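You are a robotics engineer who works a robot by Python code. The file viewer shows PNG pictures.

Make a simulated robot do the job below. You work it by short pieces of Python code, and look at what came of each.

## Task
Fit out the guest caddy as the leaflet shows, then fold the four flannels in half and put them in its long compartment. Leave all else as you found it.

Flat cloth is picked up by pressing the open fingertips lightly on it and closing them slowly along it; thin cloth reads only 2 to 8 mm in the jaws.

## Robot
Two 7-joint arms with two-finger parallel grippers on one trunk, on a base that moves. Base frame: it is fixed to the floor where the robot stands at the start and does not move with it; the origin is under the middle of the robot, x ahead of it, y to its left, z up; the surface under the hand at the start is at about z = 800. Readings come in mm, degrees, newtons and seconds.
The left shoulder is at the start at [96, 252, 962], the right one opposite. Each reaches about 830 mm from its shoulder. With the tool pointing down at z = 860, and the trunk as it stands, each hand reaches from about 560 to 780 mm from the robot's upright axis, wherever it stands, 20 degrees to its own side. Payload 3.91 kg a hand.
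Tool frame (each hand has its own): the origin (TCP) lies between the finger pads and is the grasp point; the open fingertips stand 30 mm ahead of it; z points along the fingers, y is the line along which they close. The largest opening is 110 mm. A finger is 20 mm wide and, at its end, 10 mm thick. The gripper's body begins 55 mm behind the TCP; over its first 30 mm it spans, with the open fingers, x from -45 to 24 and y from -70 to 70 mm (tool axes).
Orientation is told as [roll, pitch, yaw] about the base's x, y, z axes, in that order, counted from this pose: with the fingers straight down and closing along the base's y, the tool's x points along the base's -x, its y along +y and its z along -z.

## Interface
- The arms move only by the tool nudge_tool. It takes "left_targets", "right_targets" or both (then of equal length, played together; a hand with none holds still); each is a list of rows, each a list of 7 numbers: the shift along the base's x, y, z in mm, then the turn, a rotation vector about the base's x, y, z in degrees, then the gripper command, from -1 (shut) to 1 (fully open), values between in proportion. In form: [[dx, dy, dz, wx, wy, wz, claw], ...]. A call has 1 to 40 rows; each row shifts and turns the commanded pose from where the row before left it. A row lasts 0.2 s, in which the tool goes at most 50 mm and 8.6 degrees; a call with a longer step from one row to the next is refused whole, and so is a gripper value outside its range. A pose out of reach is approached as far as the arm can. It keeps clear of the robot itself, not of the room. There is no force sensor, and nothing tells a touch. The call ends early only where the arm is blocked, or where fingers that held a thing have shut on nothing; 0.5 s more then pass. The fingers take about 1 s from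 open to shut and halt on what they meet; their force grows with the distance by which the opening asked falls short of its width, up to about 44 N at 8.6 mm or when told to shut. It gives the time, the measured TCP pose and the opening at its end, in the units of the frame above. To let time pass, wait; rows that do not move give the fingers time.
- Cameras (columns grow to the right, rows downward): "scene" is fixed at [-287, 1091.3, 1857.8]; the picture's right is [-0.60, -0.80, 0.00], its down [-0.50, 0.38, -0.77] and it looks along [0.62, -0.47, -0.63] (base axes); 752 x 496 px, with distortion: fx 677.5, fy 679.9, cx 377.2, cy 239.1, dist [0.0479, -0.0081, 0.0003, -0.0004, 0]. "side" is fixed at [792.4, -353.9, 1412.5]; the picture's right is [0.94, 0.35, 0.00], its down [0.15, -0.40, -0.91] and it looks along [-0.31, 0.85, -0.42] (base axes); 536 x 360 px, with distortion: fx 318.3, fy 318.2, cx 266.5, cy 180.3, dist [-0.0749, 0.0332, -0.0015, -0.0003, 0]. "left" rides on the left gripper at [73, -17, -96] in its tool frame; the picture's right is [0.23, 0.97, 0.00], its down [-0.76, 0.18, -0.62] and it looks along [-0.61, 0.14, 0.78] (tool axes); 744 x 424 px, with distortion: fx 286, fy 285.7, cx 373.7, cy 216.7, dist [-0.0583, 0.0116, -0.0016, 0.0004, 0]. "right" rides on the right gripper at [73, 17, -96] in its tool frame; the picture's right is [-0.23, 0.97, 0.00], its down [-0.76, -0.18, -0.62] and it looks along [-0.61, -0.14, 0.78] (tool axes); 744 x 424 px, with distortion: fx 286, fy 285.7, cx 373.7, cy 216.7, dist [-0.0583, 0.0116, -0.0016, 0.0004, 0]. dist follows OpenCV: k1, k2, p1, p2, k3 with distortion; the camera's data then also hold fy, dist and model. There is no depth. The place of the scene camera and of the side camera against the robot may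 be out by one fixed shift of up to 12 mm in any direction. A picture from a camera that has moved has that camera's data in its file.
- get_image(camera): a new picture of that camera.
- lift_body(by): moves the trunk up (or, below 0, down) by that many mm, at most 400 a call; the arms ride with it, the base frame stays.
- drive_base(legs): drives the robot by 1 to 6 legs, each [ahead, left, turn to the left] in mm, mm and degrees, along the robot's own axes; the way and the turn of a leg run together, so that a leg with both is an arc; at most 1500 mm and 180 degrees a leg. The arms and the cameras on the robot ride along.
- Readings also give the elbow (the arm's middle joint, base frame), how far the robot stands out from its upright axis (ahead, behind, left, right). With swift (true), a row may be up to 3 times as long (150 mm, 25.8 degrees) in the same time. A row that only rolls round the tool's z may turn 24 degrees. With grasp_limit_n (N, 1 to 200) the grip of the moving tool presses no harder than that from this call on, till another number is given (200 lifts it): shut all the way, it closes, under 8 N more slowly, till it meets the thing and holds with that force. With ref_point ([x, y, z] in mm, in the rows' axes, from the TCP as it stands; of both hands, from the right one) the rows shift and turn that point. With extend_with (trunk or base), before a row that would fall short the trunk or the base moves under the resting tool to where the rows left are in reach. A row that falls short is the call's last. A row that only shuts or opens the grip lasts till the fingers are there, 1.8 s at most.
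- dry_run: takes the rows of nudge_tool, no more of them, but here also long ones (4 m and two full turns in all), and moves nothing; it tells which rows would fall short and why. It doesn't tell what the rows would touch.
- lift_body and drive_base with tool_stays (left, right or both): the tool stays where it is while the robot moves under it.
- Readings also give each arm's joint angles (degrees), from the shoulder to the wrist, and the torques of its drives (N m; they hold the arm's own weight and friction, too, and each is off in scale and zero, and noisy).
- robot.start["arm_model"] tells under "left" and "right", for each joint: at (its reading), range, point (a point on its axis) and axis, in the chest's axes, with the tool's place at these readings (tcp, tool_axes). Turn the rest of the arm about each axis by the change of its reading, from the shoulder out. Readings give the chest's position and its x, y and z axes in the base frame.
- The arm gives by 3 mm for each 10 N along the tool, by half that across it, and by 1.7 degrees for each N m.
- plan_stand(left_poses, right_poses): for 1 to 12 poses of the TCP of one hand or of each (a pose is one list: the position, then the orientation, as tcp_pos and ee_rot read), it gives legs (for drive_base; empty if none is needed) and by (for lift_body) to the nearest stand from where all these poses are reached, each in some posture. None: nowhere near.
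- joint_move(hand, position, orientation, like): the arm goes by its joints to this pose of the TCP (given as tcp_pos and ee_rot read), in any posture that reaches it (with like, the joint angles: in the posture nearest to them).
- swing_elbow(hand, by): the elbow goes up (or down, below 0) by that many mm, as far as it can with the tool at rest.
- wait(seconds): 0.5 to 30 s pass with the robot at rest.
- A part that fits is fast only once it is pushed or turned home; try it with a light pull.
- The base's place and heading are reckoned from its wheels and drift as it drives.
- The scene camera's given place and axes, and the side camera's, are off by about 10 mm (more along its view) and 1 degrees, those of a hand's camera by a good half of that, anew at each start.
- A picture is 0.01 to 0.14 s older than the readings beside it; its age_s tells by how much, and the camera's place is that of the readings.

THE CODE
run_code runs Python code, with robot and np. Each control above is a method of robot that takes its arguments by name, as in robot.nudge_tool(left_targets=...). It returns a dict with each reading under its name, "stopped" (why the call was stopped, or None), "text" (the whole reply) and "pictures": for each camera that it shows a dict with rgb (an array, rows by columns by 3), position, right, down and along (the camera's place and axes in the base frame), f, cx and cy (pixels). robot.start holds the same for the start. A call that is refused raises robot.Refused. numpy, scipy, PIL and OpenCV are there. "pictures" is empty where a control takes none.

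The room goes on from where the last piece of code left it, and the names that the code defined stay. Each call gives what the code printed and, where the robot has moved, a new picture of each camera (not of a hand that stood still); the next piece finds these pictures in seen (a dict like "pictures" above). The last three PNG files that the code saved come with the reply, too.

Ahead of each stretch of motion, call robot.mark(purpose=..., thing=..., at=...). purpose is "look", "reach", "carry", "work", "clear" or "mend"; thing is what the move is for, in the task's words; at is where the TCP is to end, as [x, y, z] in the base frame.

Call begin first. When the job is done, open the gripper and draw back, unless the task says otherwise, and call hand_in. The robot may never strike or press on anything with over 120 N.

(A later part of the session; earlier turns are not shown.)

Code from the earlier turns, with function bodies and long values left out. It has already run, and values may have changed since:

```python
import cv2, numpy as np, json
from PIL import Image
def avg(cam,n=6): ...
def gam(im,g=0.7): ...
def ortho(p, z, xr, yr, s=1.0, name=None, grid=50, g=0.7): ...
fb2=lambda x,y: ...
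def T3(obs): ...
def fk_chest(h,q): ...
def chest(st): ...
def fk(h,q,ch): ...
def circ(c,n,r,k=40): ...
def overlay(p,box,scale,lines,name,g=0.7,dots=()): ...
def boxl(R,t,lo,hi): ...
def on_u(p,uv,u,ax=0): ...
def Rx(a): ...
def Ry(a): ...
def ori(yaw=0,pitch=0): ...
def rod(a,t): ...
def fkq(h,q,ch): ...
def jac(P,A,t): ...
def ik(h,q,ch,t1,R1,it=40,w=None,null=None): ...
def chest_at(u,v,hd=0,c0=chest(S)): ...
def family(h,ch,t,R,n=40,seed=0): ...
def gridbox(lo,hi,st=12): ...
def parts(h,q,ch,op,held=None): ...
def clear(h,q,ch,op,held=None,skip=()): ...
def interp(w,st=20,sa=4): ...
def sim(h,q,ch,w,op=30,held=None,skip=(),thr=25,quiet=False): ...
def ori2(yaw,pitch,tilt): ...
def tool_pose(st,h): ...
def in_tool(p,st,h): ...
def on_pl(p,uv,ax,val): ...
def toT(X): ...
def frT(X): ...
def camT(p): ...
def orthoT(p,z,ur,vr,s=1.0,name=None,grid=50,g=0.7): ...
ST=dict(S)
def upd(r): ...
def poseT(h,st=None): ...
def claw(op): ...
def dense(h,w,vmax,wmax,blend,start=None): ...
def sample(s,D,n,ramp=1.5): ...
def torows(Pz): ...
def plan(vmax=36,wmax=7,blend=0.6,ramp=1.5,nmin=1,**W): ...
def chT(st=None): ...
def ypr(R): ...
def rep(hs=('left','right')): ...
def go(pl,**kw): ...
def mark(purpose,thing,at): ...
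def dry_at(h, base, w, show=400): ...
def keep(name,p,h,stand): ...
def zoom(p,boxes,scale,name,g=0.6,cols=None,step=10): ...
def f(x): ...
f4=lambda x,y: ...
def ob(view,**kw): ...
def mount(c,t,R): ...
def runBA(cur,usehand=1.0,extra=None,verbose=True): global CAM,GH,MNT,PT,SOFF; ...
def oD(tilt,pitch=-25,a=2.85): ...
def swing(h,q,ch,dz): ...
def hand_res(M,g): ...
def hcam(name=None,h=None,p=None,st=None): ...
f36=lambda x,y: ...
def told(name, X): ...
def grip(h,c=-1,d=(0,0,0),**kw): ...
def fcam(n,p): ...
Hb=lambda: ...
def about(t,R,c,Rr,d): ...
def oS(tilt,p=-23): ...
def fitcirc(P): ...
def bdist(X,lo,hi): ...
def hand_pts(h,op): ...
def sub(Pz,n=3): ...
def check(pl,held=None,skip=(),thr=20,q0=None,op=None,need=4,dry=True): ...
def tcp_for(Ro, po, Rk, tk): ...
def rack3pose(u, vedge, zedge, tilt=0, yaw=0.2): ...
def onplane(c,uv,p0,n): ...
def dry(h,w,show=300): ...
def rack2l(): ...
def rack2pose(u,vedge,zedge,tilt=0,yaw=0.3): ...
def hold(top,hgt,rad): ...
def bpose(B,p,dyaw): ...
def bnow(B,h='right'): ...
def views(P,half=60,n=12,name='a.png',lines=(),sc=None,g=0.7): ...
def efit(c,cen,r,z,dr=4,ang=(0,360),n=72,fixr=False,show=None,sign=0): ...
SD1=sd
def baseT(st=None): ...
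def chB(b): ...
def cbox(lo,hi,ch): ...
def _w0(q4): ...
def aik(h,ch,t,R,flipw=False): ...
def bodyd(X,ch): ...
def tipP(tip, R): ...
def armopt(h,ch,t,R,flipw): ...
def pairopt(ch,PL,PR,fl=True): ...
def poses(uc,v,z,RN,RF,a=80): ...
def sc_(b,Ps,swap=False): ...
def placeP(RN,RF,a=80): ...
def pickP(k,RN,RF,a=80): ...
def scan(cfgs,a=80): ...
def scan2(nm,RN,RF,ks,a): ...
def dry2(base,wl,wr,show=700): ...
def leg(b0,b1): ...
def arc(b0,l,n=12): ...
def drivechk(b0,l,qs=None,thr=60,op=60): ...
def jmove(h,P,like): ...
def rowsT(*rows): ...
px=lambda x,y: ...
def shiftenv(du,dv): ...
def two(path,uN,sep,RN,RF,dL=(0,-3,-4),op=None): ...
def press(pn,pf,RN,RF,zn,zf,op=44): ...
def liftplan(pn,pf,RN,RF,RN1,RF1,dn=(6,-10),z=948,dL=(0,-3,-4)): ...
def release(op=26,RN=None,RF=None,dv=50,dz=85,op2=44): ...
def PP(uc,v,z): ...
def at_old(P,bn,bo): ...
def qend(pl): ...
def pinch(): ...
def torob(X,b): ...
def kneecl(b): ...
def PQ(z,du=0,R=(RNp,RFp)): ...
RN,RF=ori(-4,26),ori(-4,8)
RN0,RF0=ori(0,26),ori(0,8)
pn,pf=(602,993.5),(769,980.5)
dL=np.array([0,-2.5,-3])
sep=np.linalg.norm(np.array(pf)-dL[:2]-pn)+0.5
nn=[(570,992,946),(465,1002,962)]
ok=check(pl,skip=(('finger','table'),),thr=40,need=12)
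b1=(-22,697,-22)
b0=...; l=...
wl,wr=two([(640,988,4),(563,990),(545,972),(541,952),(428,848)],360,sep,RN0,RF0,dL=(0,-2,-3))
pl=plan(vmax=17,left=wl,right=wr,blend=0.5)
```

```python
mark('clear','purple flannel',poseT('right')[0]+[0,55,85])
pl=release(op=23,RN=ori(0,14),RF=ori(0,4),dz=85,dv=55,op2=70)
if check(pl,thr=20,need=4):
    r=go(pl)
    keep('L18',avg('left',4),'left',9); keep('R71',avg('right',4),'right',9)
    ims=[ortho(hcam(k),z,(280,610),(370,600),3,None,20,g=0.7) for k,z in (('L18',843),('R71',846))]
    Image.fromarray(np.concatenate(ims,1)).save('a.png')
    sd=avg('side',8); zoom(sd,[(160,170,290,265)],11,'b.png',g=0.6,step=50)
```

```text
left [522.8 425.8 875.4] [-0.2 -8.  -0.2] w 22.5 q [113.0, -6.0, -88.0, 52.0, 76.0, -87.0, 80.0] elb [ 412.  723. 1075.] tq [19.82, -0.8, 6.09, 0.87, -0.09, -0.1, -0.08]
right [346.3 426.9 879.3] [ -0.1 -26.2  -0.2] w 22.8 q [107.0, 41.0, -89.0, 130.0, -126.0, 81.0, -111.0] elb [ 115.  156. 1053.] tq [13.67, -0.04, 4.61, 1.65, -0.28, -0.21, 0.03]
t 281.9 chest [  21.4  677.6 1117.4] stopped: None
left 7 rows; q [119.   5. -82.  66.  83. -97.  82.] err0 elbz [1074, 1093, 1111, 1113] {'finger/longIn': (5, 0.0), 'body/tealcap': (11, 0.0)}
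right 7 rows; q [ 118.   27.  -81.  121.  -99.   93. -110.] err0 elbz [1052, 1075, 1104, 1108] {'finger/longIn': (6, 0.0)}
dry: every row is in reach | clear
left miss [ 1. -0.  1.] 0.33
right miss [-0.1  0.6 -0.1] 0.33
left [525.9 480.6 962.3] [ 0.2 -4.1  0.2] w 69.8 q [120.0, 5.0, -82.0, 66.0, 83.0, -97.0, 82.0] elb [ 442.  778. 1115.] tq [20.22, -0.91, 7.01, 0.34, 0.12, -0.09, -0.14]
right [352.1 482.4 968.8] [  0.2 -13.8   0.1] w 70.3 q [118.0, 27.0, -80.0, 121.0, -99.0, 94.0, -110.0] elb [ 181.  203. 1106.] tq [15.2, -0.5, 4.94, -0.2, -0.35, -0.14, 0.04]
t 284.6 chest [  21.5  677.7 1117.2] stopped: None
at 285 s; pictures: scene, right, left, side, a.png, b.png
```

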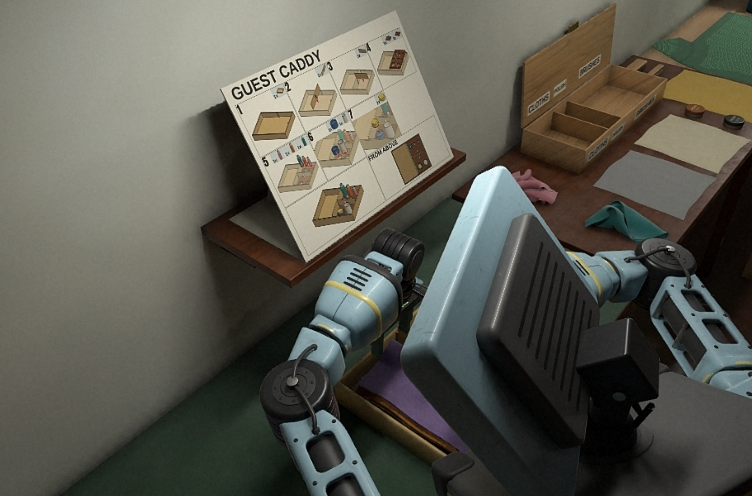

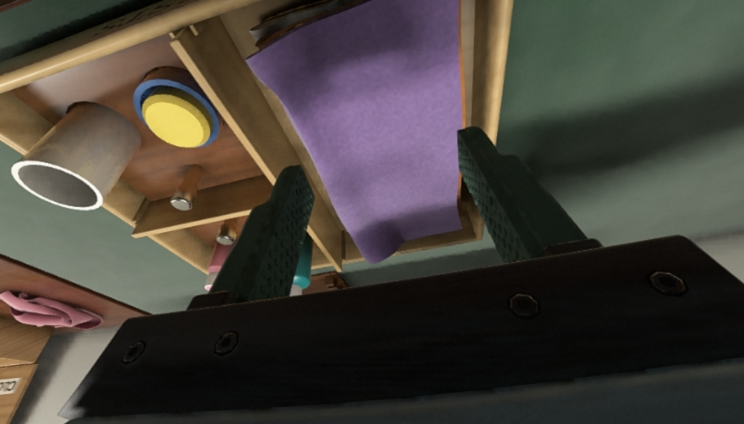

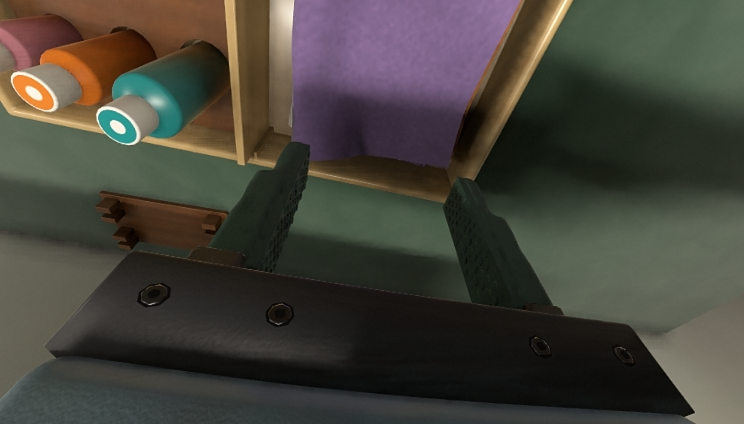

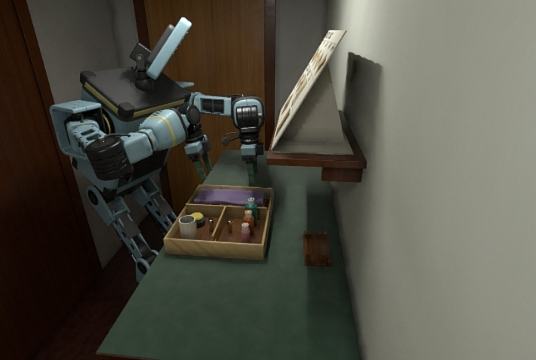

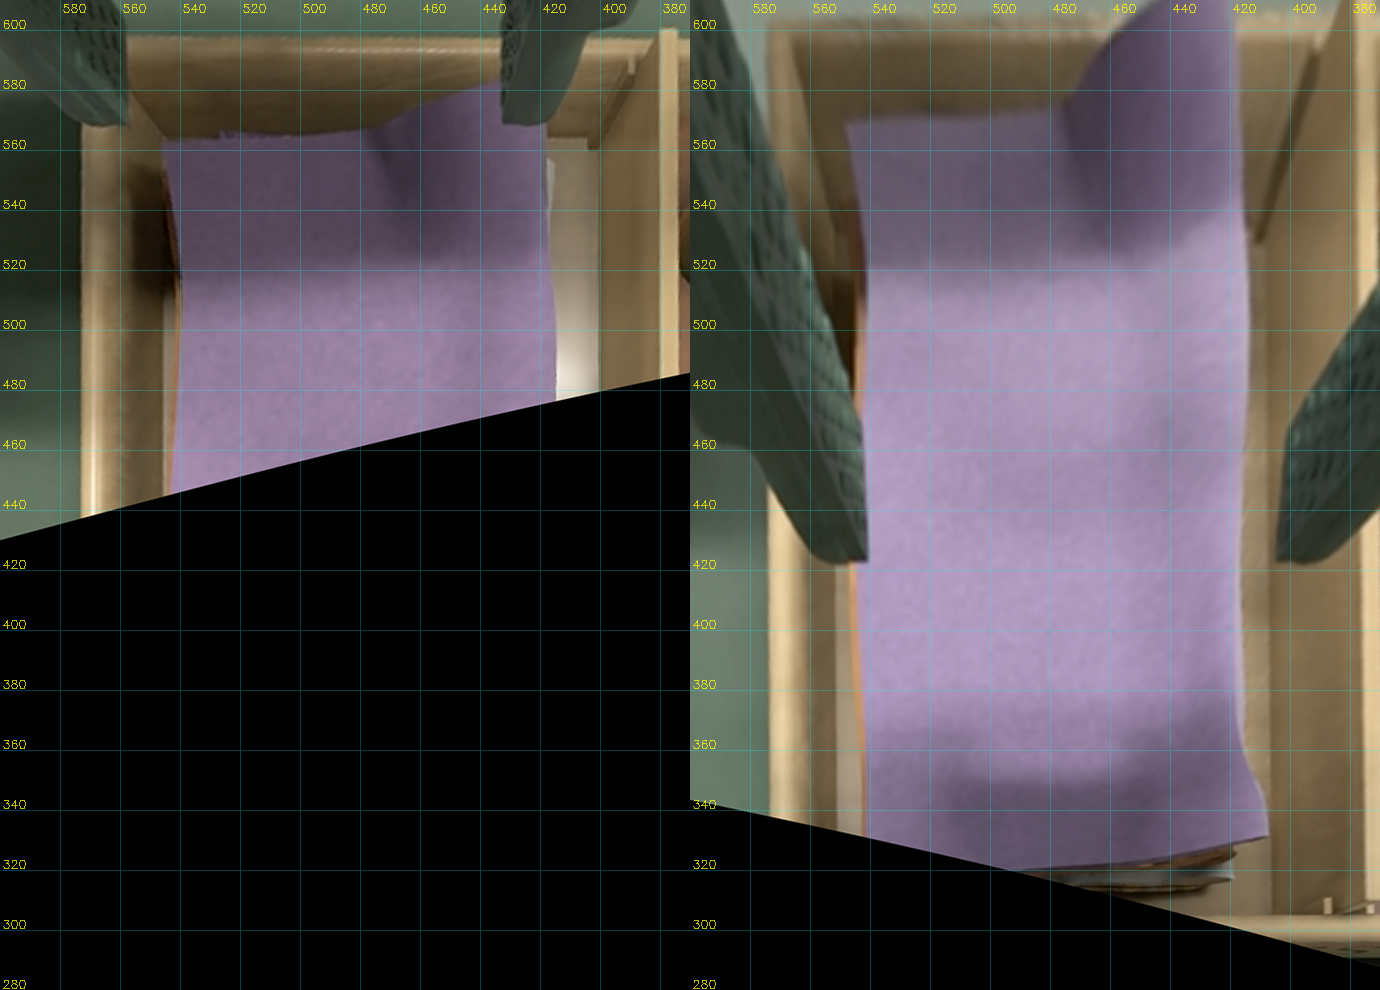

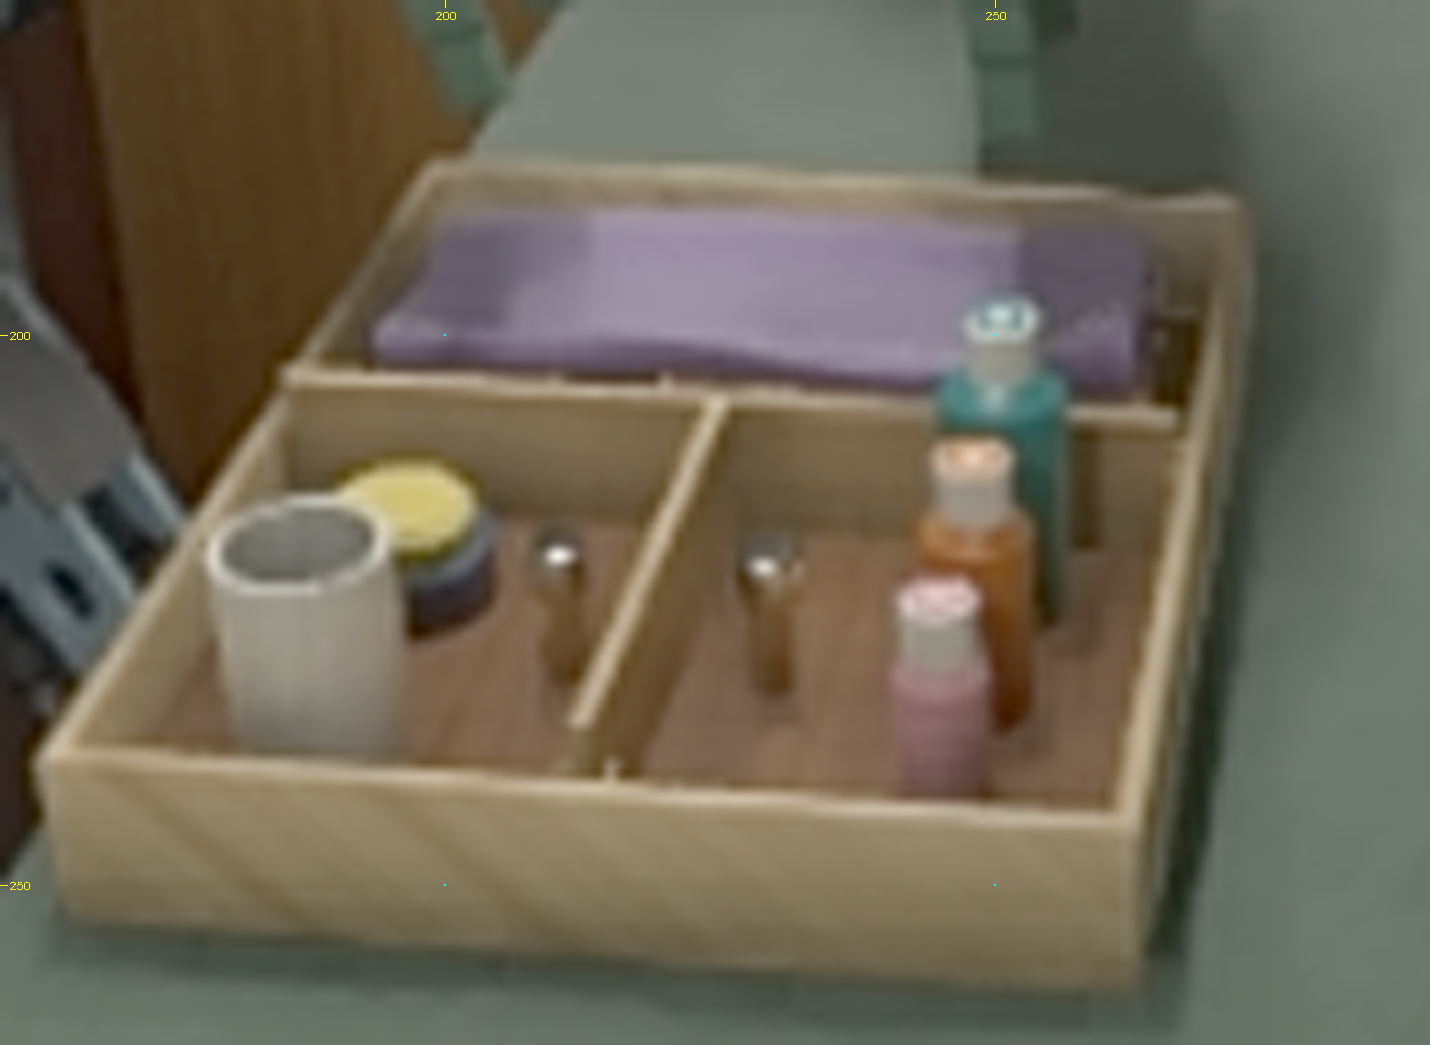

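```python
c=fcam('sd',sd)
L=[]
for z,col in ((846,(0,255,0)),(856,(255,0,0)),(871,(255,255,0))): L.append((np.linspace((316,415,z),(566,415,z),10),col))
L+=[(np.linspace((316,535,846),(566,535,846),10),(0,255,255)),(np.linspace((296,560,856),(590,560,856),10),(255,0,255)),(np.linspace((302,382,871),(582,382,871),10),(255,0,255))]
overlay(c,(180,178,280,215),16,L,'a.png',g=0.7)
R72=avg('right',8); c=hcam(h='right',p=R72)
L=[(np.linspace((568,405,z),(568,550,z),10),col) for z,col in ((846,(0,255,0)),(856,(255,0,0)),(871,(255,255,0)))]
overlay(c,(320,190,490,280),9,L,'b.png',g=0.7)
overlay(c,(230,0,400,90),9,[],'c.png',g=0.55)
```

```text
at 285 s; pictures: a.png, b.png, c.png
```

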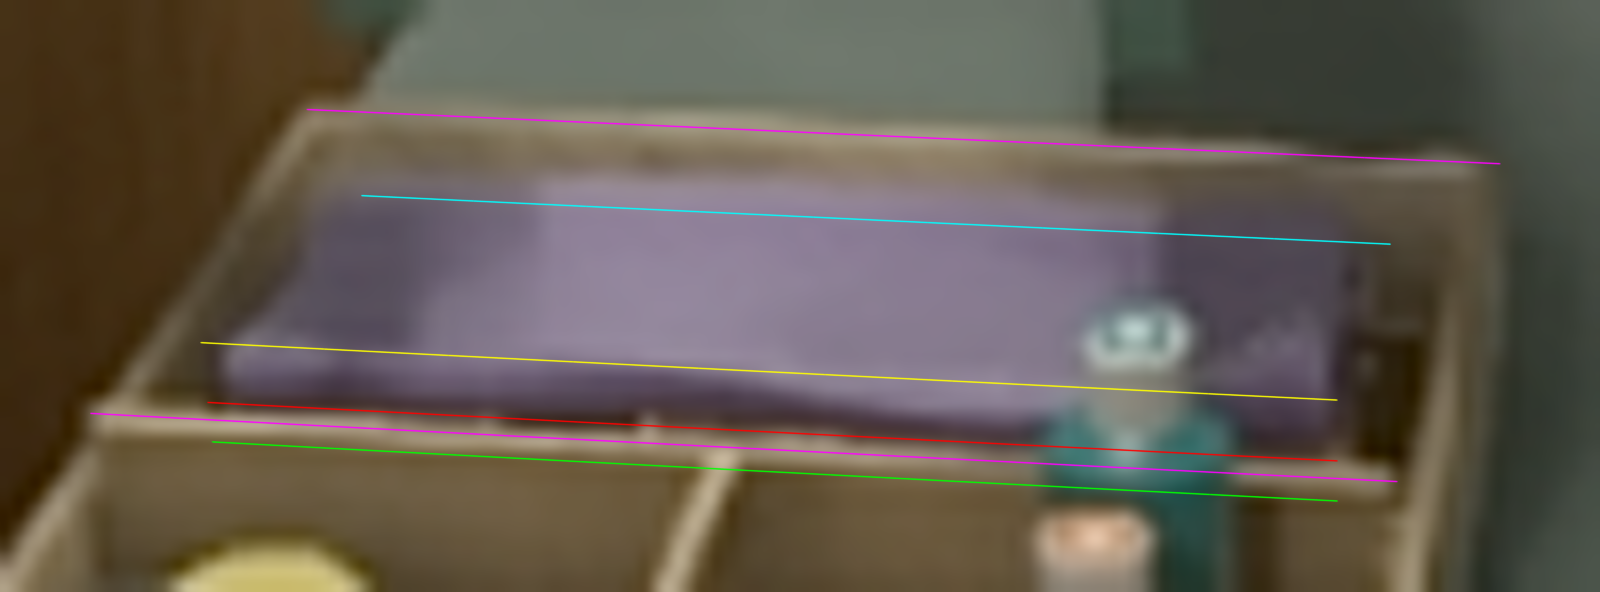

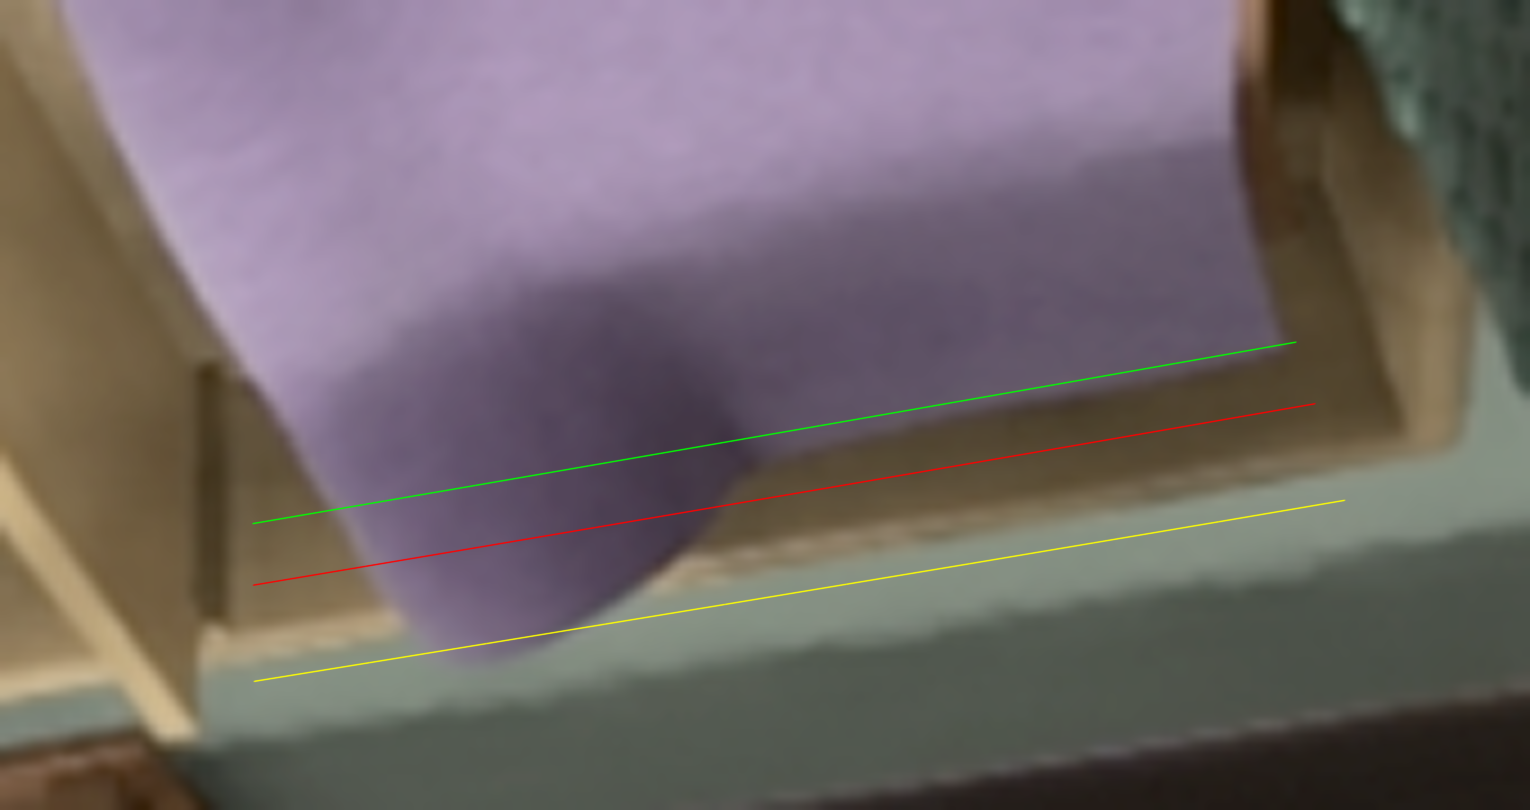

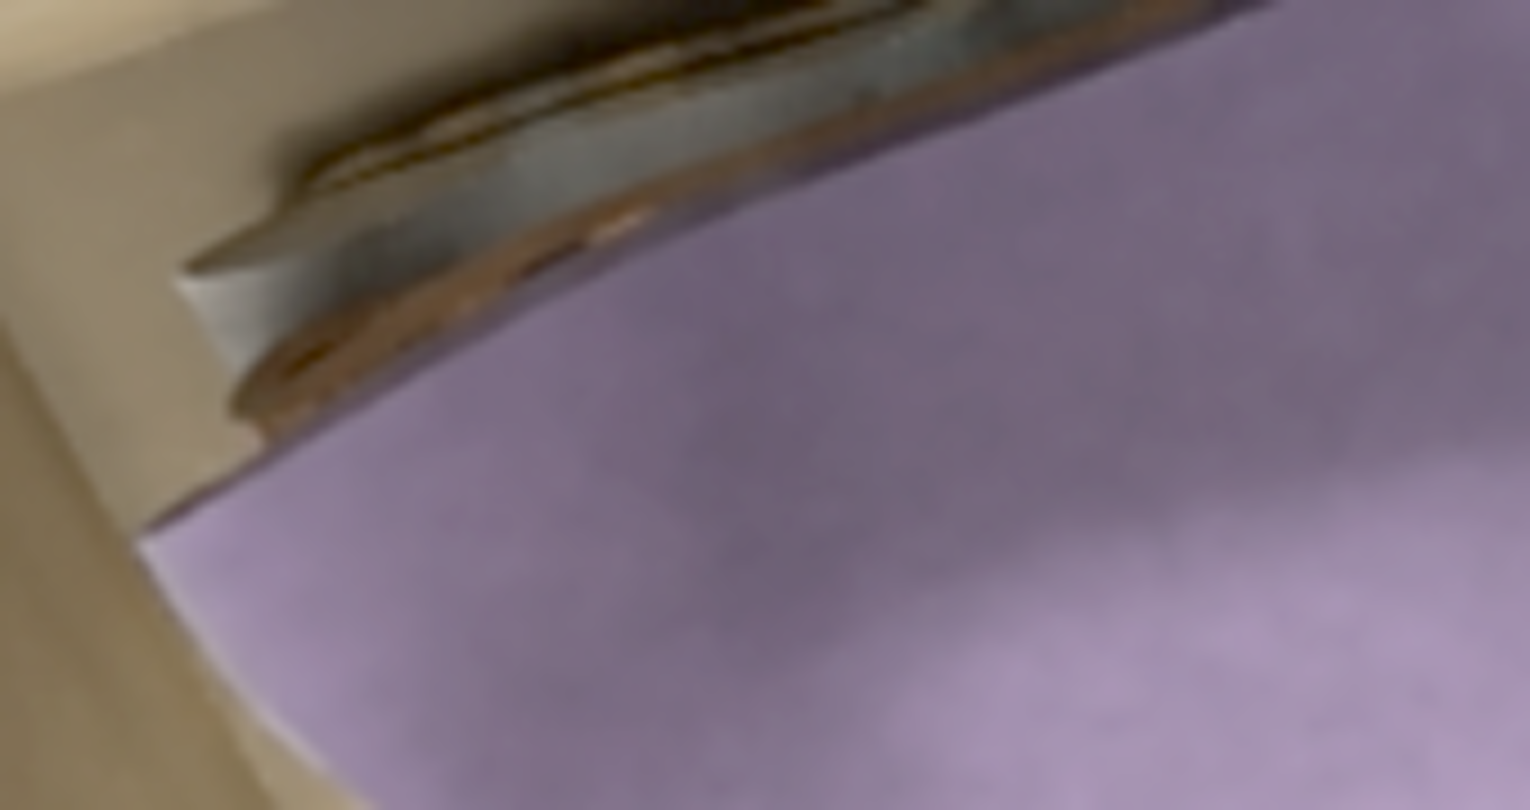

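```python
pl=plan(vmax=36,left=[((450,740,1010),ori(0,4),110)],right=[((285,440,1030),ori(0,10),110)])
if check(pl,thr=40,need=15):
    mark('clear','guest caddy',(285,440,1030)); r=go(pl)
    sd=avg('side',8); scn=avg('scene',8)
    a=cv2.resize(gam(SD1['rgb'],0.6)[140:300,150:360],None,fx=4.5,fy=4.5,interpolation=cv2.INTER_CUBIC); b_=cv2.resize(gam(sd['rgb'],0.6)[140:300,150:360],None,fx=4.5,fy=4.5,interpolation=cv2.INTER_CUBIC)
    Image.fromarray(np.concatenate([a,b_],1)).save('a.png')
    s0=robot.start['pictures']['scene']['rgb']
    Image.fromarray(np.concatenate([gam(s0,0.7),gam(scn['rgb'],0.7)],1)).save('b.png')
```

```text
left 10 rows; q [ 120.   51.  -74.  123.   96. -104.   95.] err0 elbz [1114, 1114, 1116, 1120, 1120] {}
right 10 rows; q [ 124.   37.  -72.  129.  -84.  100. -110.] err0 elbz [1106, 1114, 1126, 1137, 1139] {}
dry: every row is in reach | clear
left miss [-0.7 -0.7 -0.5] 0.2
right miss [-0.3 -0.4  0.1] 0.11
left [ 449.3  739.3 1009.5] [ 0.2 -4.   0. ] w 108.8 q [121.0, 51.0, -75.0, 123.0, 96.0, -104.0, 95.0] elb [ 438. 1038. 1124.] tq [13.54, -1.09, 7.25, -0.71, 0.09, -0.1, -0.04]
right [ 284.7  439.6 1030.1] [  0.1 -10.   -0.1] w 108.3 q [124.0, 38.0, -73.0, 130.0, -83.0, 100.0, -110.0] elb [ 132.  165. 1141.] tq [14.06, -0.89, 4.62, -1.94, -0.26, -0.15, -0.01]
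t 287.1 chest [  21.6  677.6 1117.2] stopped: None
at 287 s; pictures: scene, right, left, side, a.png, b.png
```

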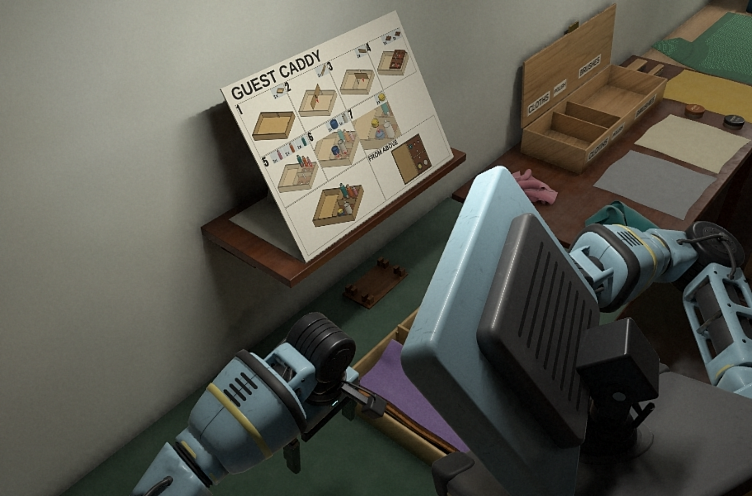

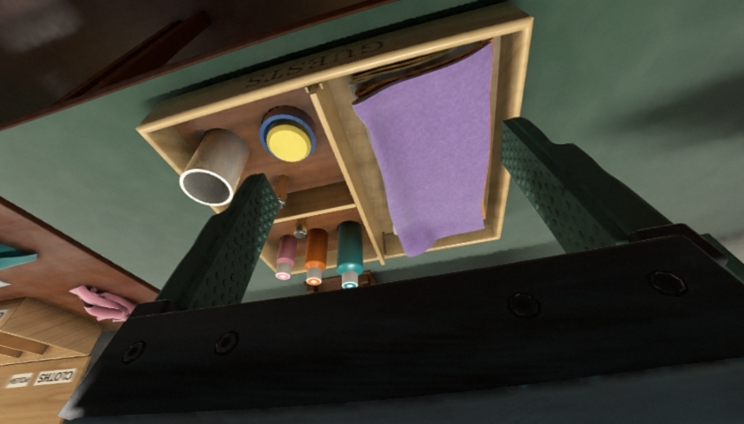

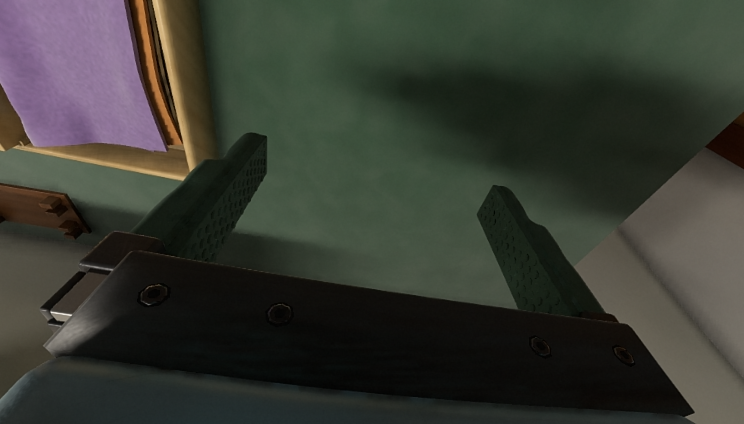

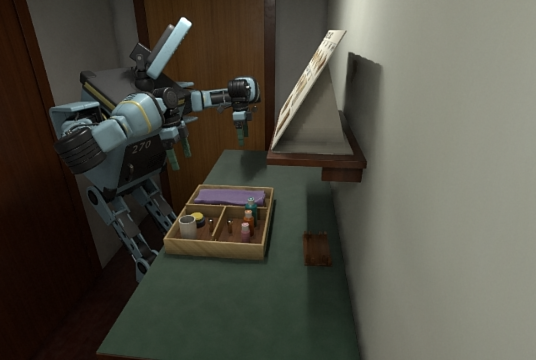

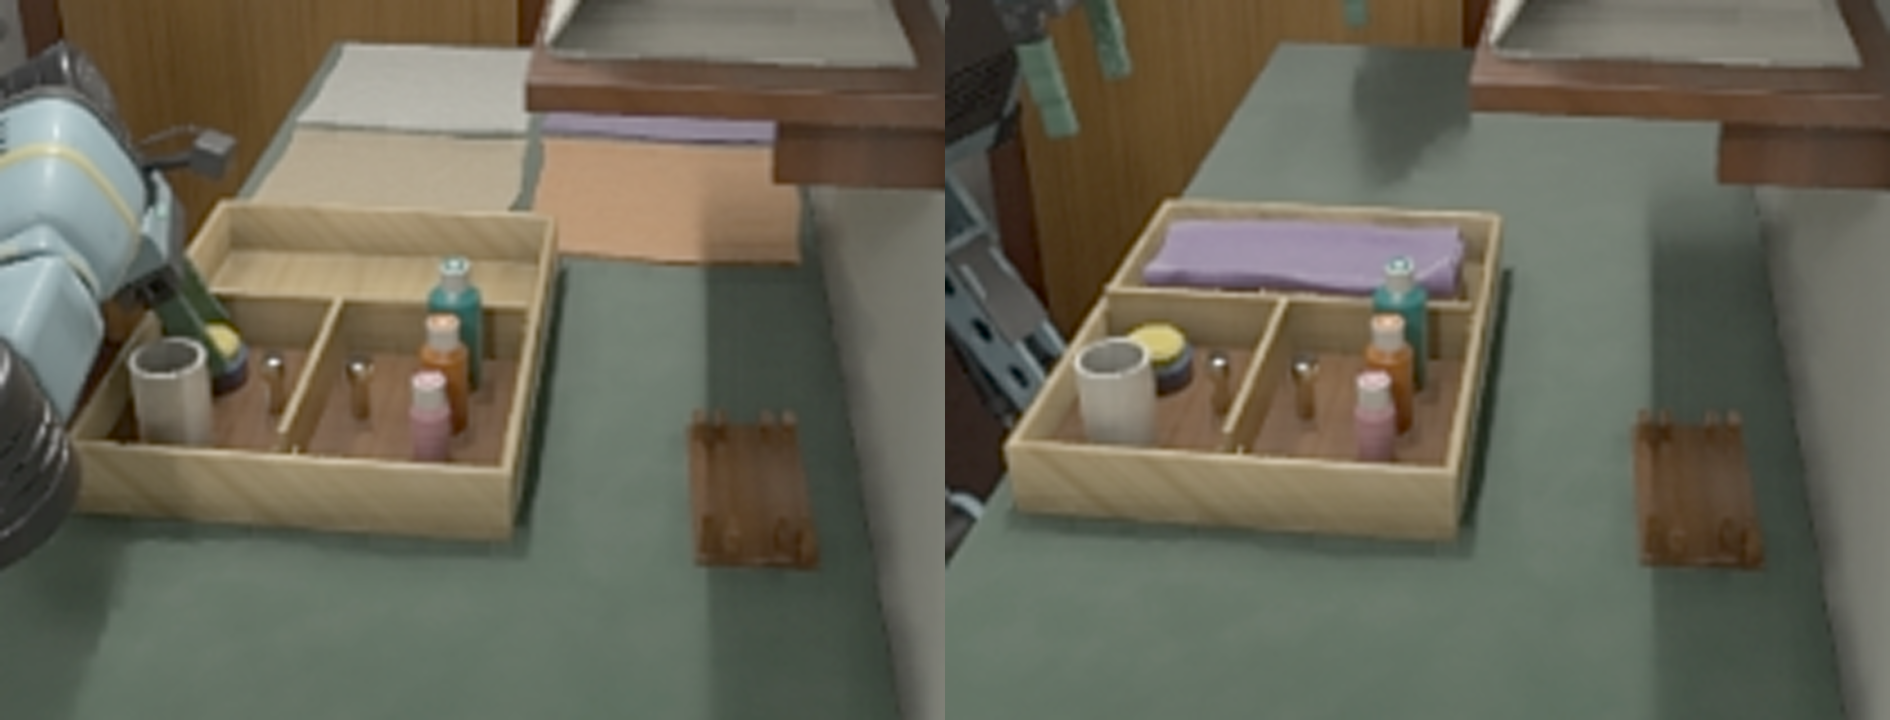

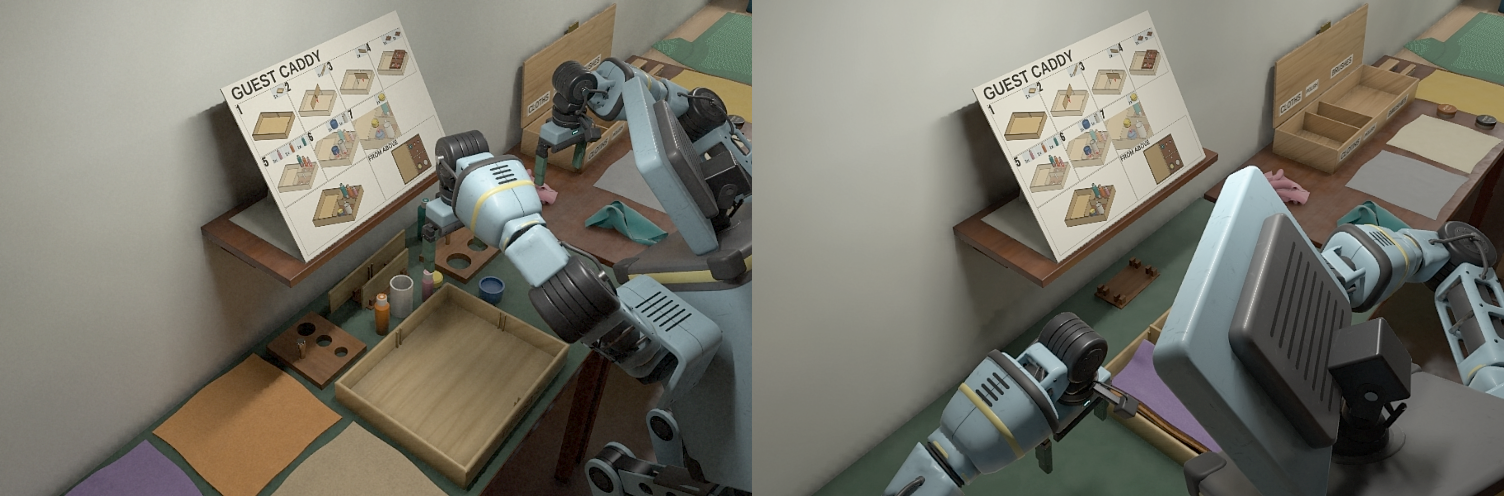

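```python
from PIL import Image
ims={}
for c in ["scene","side","left","right"]:
    r=robot.get_image(camera=c)
    ims[c]=r["pictures"][c]["rgb"]
print(r["text"][:1500])
Image.fromarray(ims["scene"]).resize((1504,992),Image.LANCZOS).save("final_scene.png")
Image.fromarray(ims["side"]).resize((1340,900),Image.LANCZOS).save("final_side.png")
Image.fromarray(np.vstack([ims["left"],ims["right"]])).resize((1116,1272),Image.LANCZOS).save("final_hands.png")
```

```text
taken
at 287 s; pictures: final_scene.png, final_side.png, final_hands.png
```

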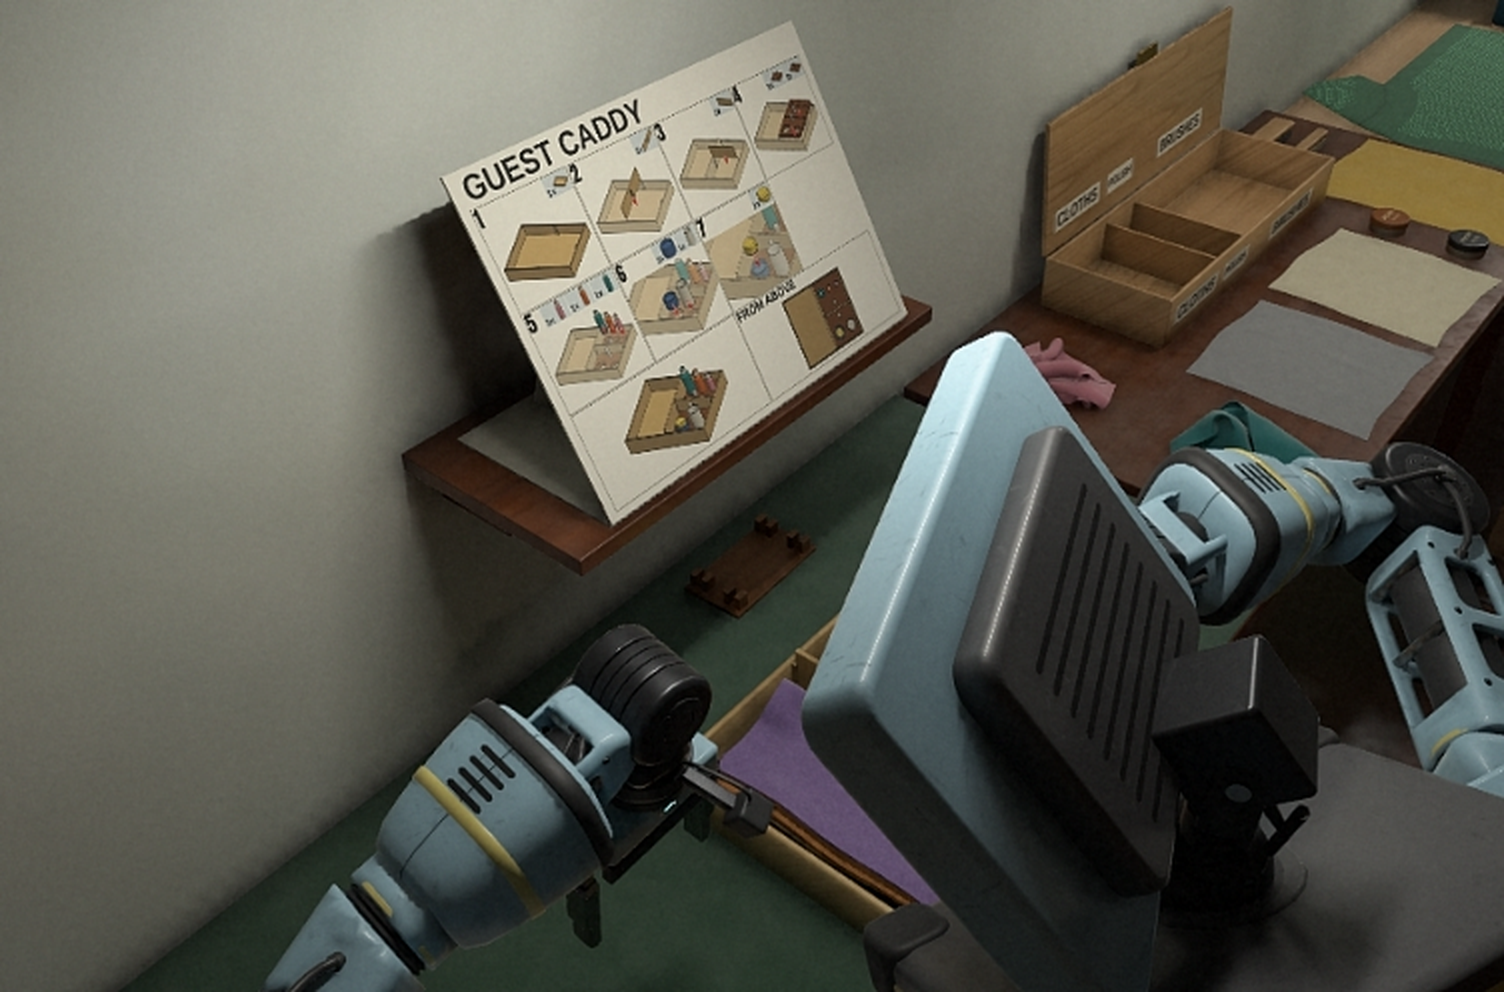

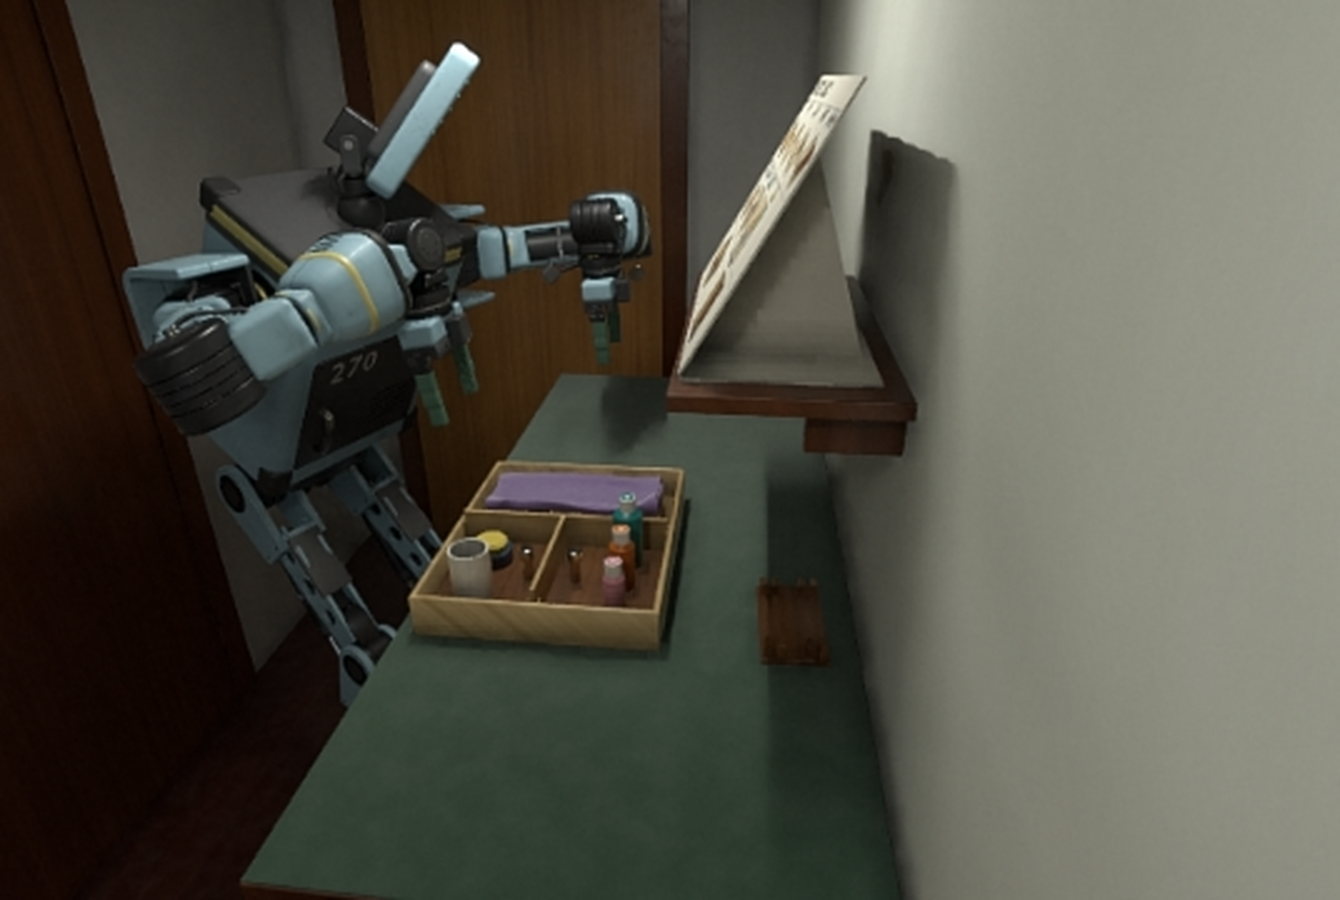

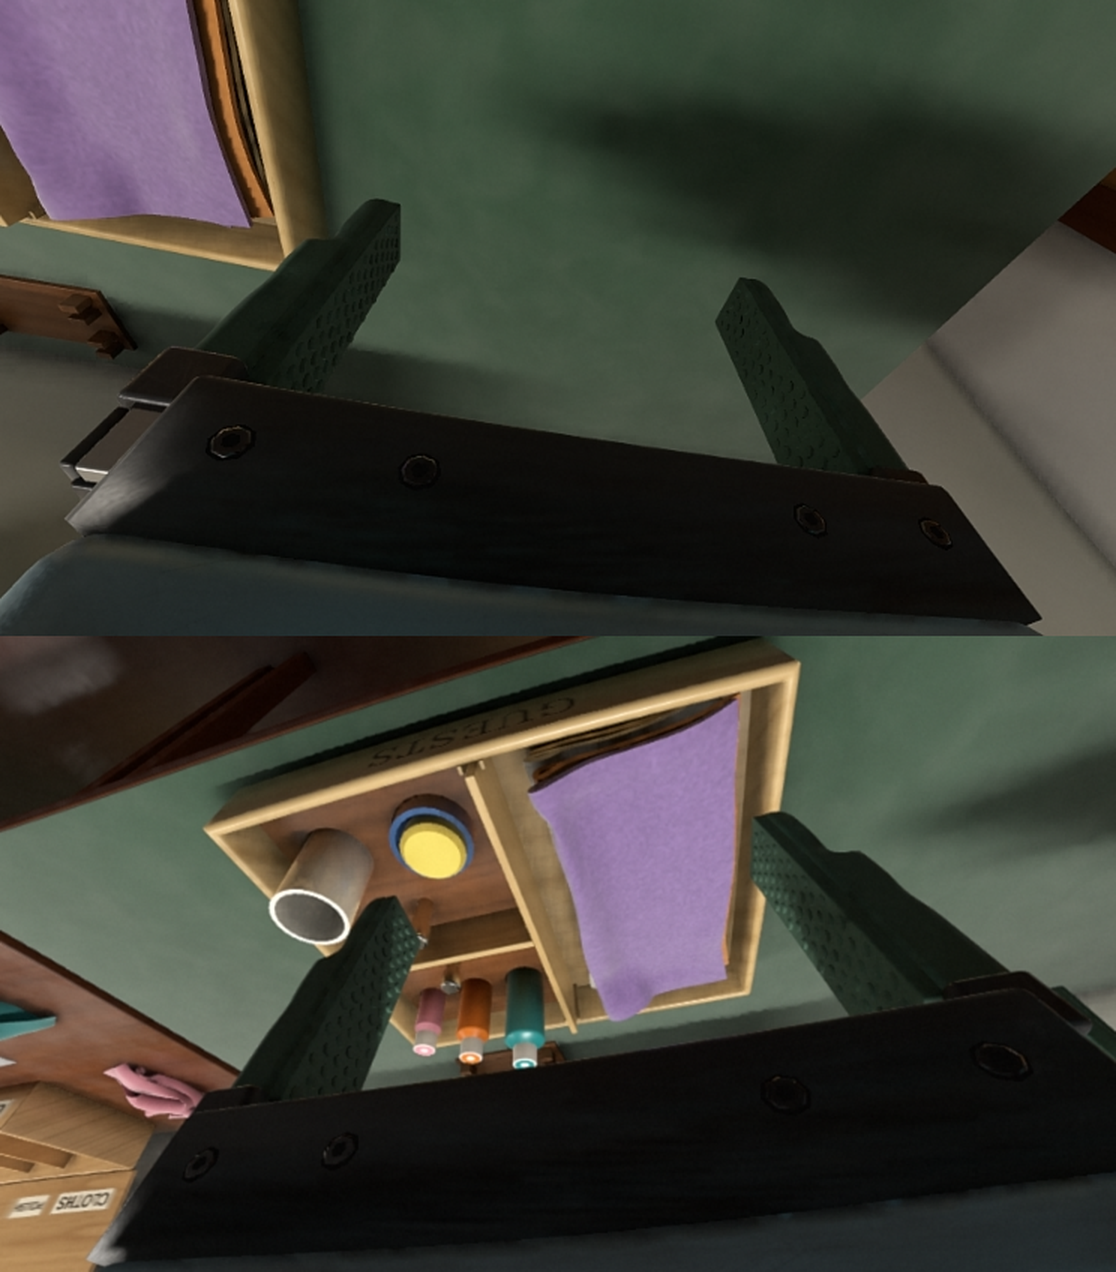

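Request:
hand_in()

```text
Handed in.
```

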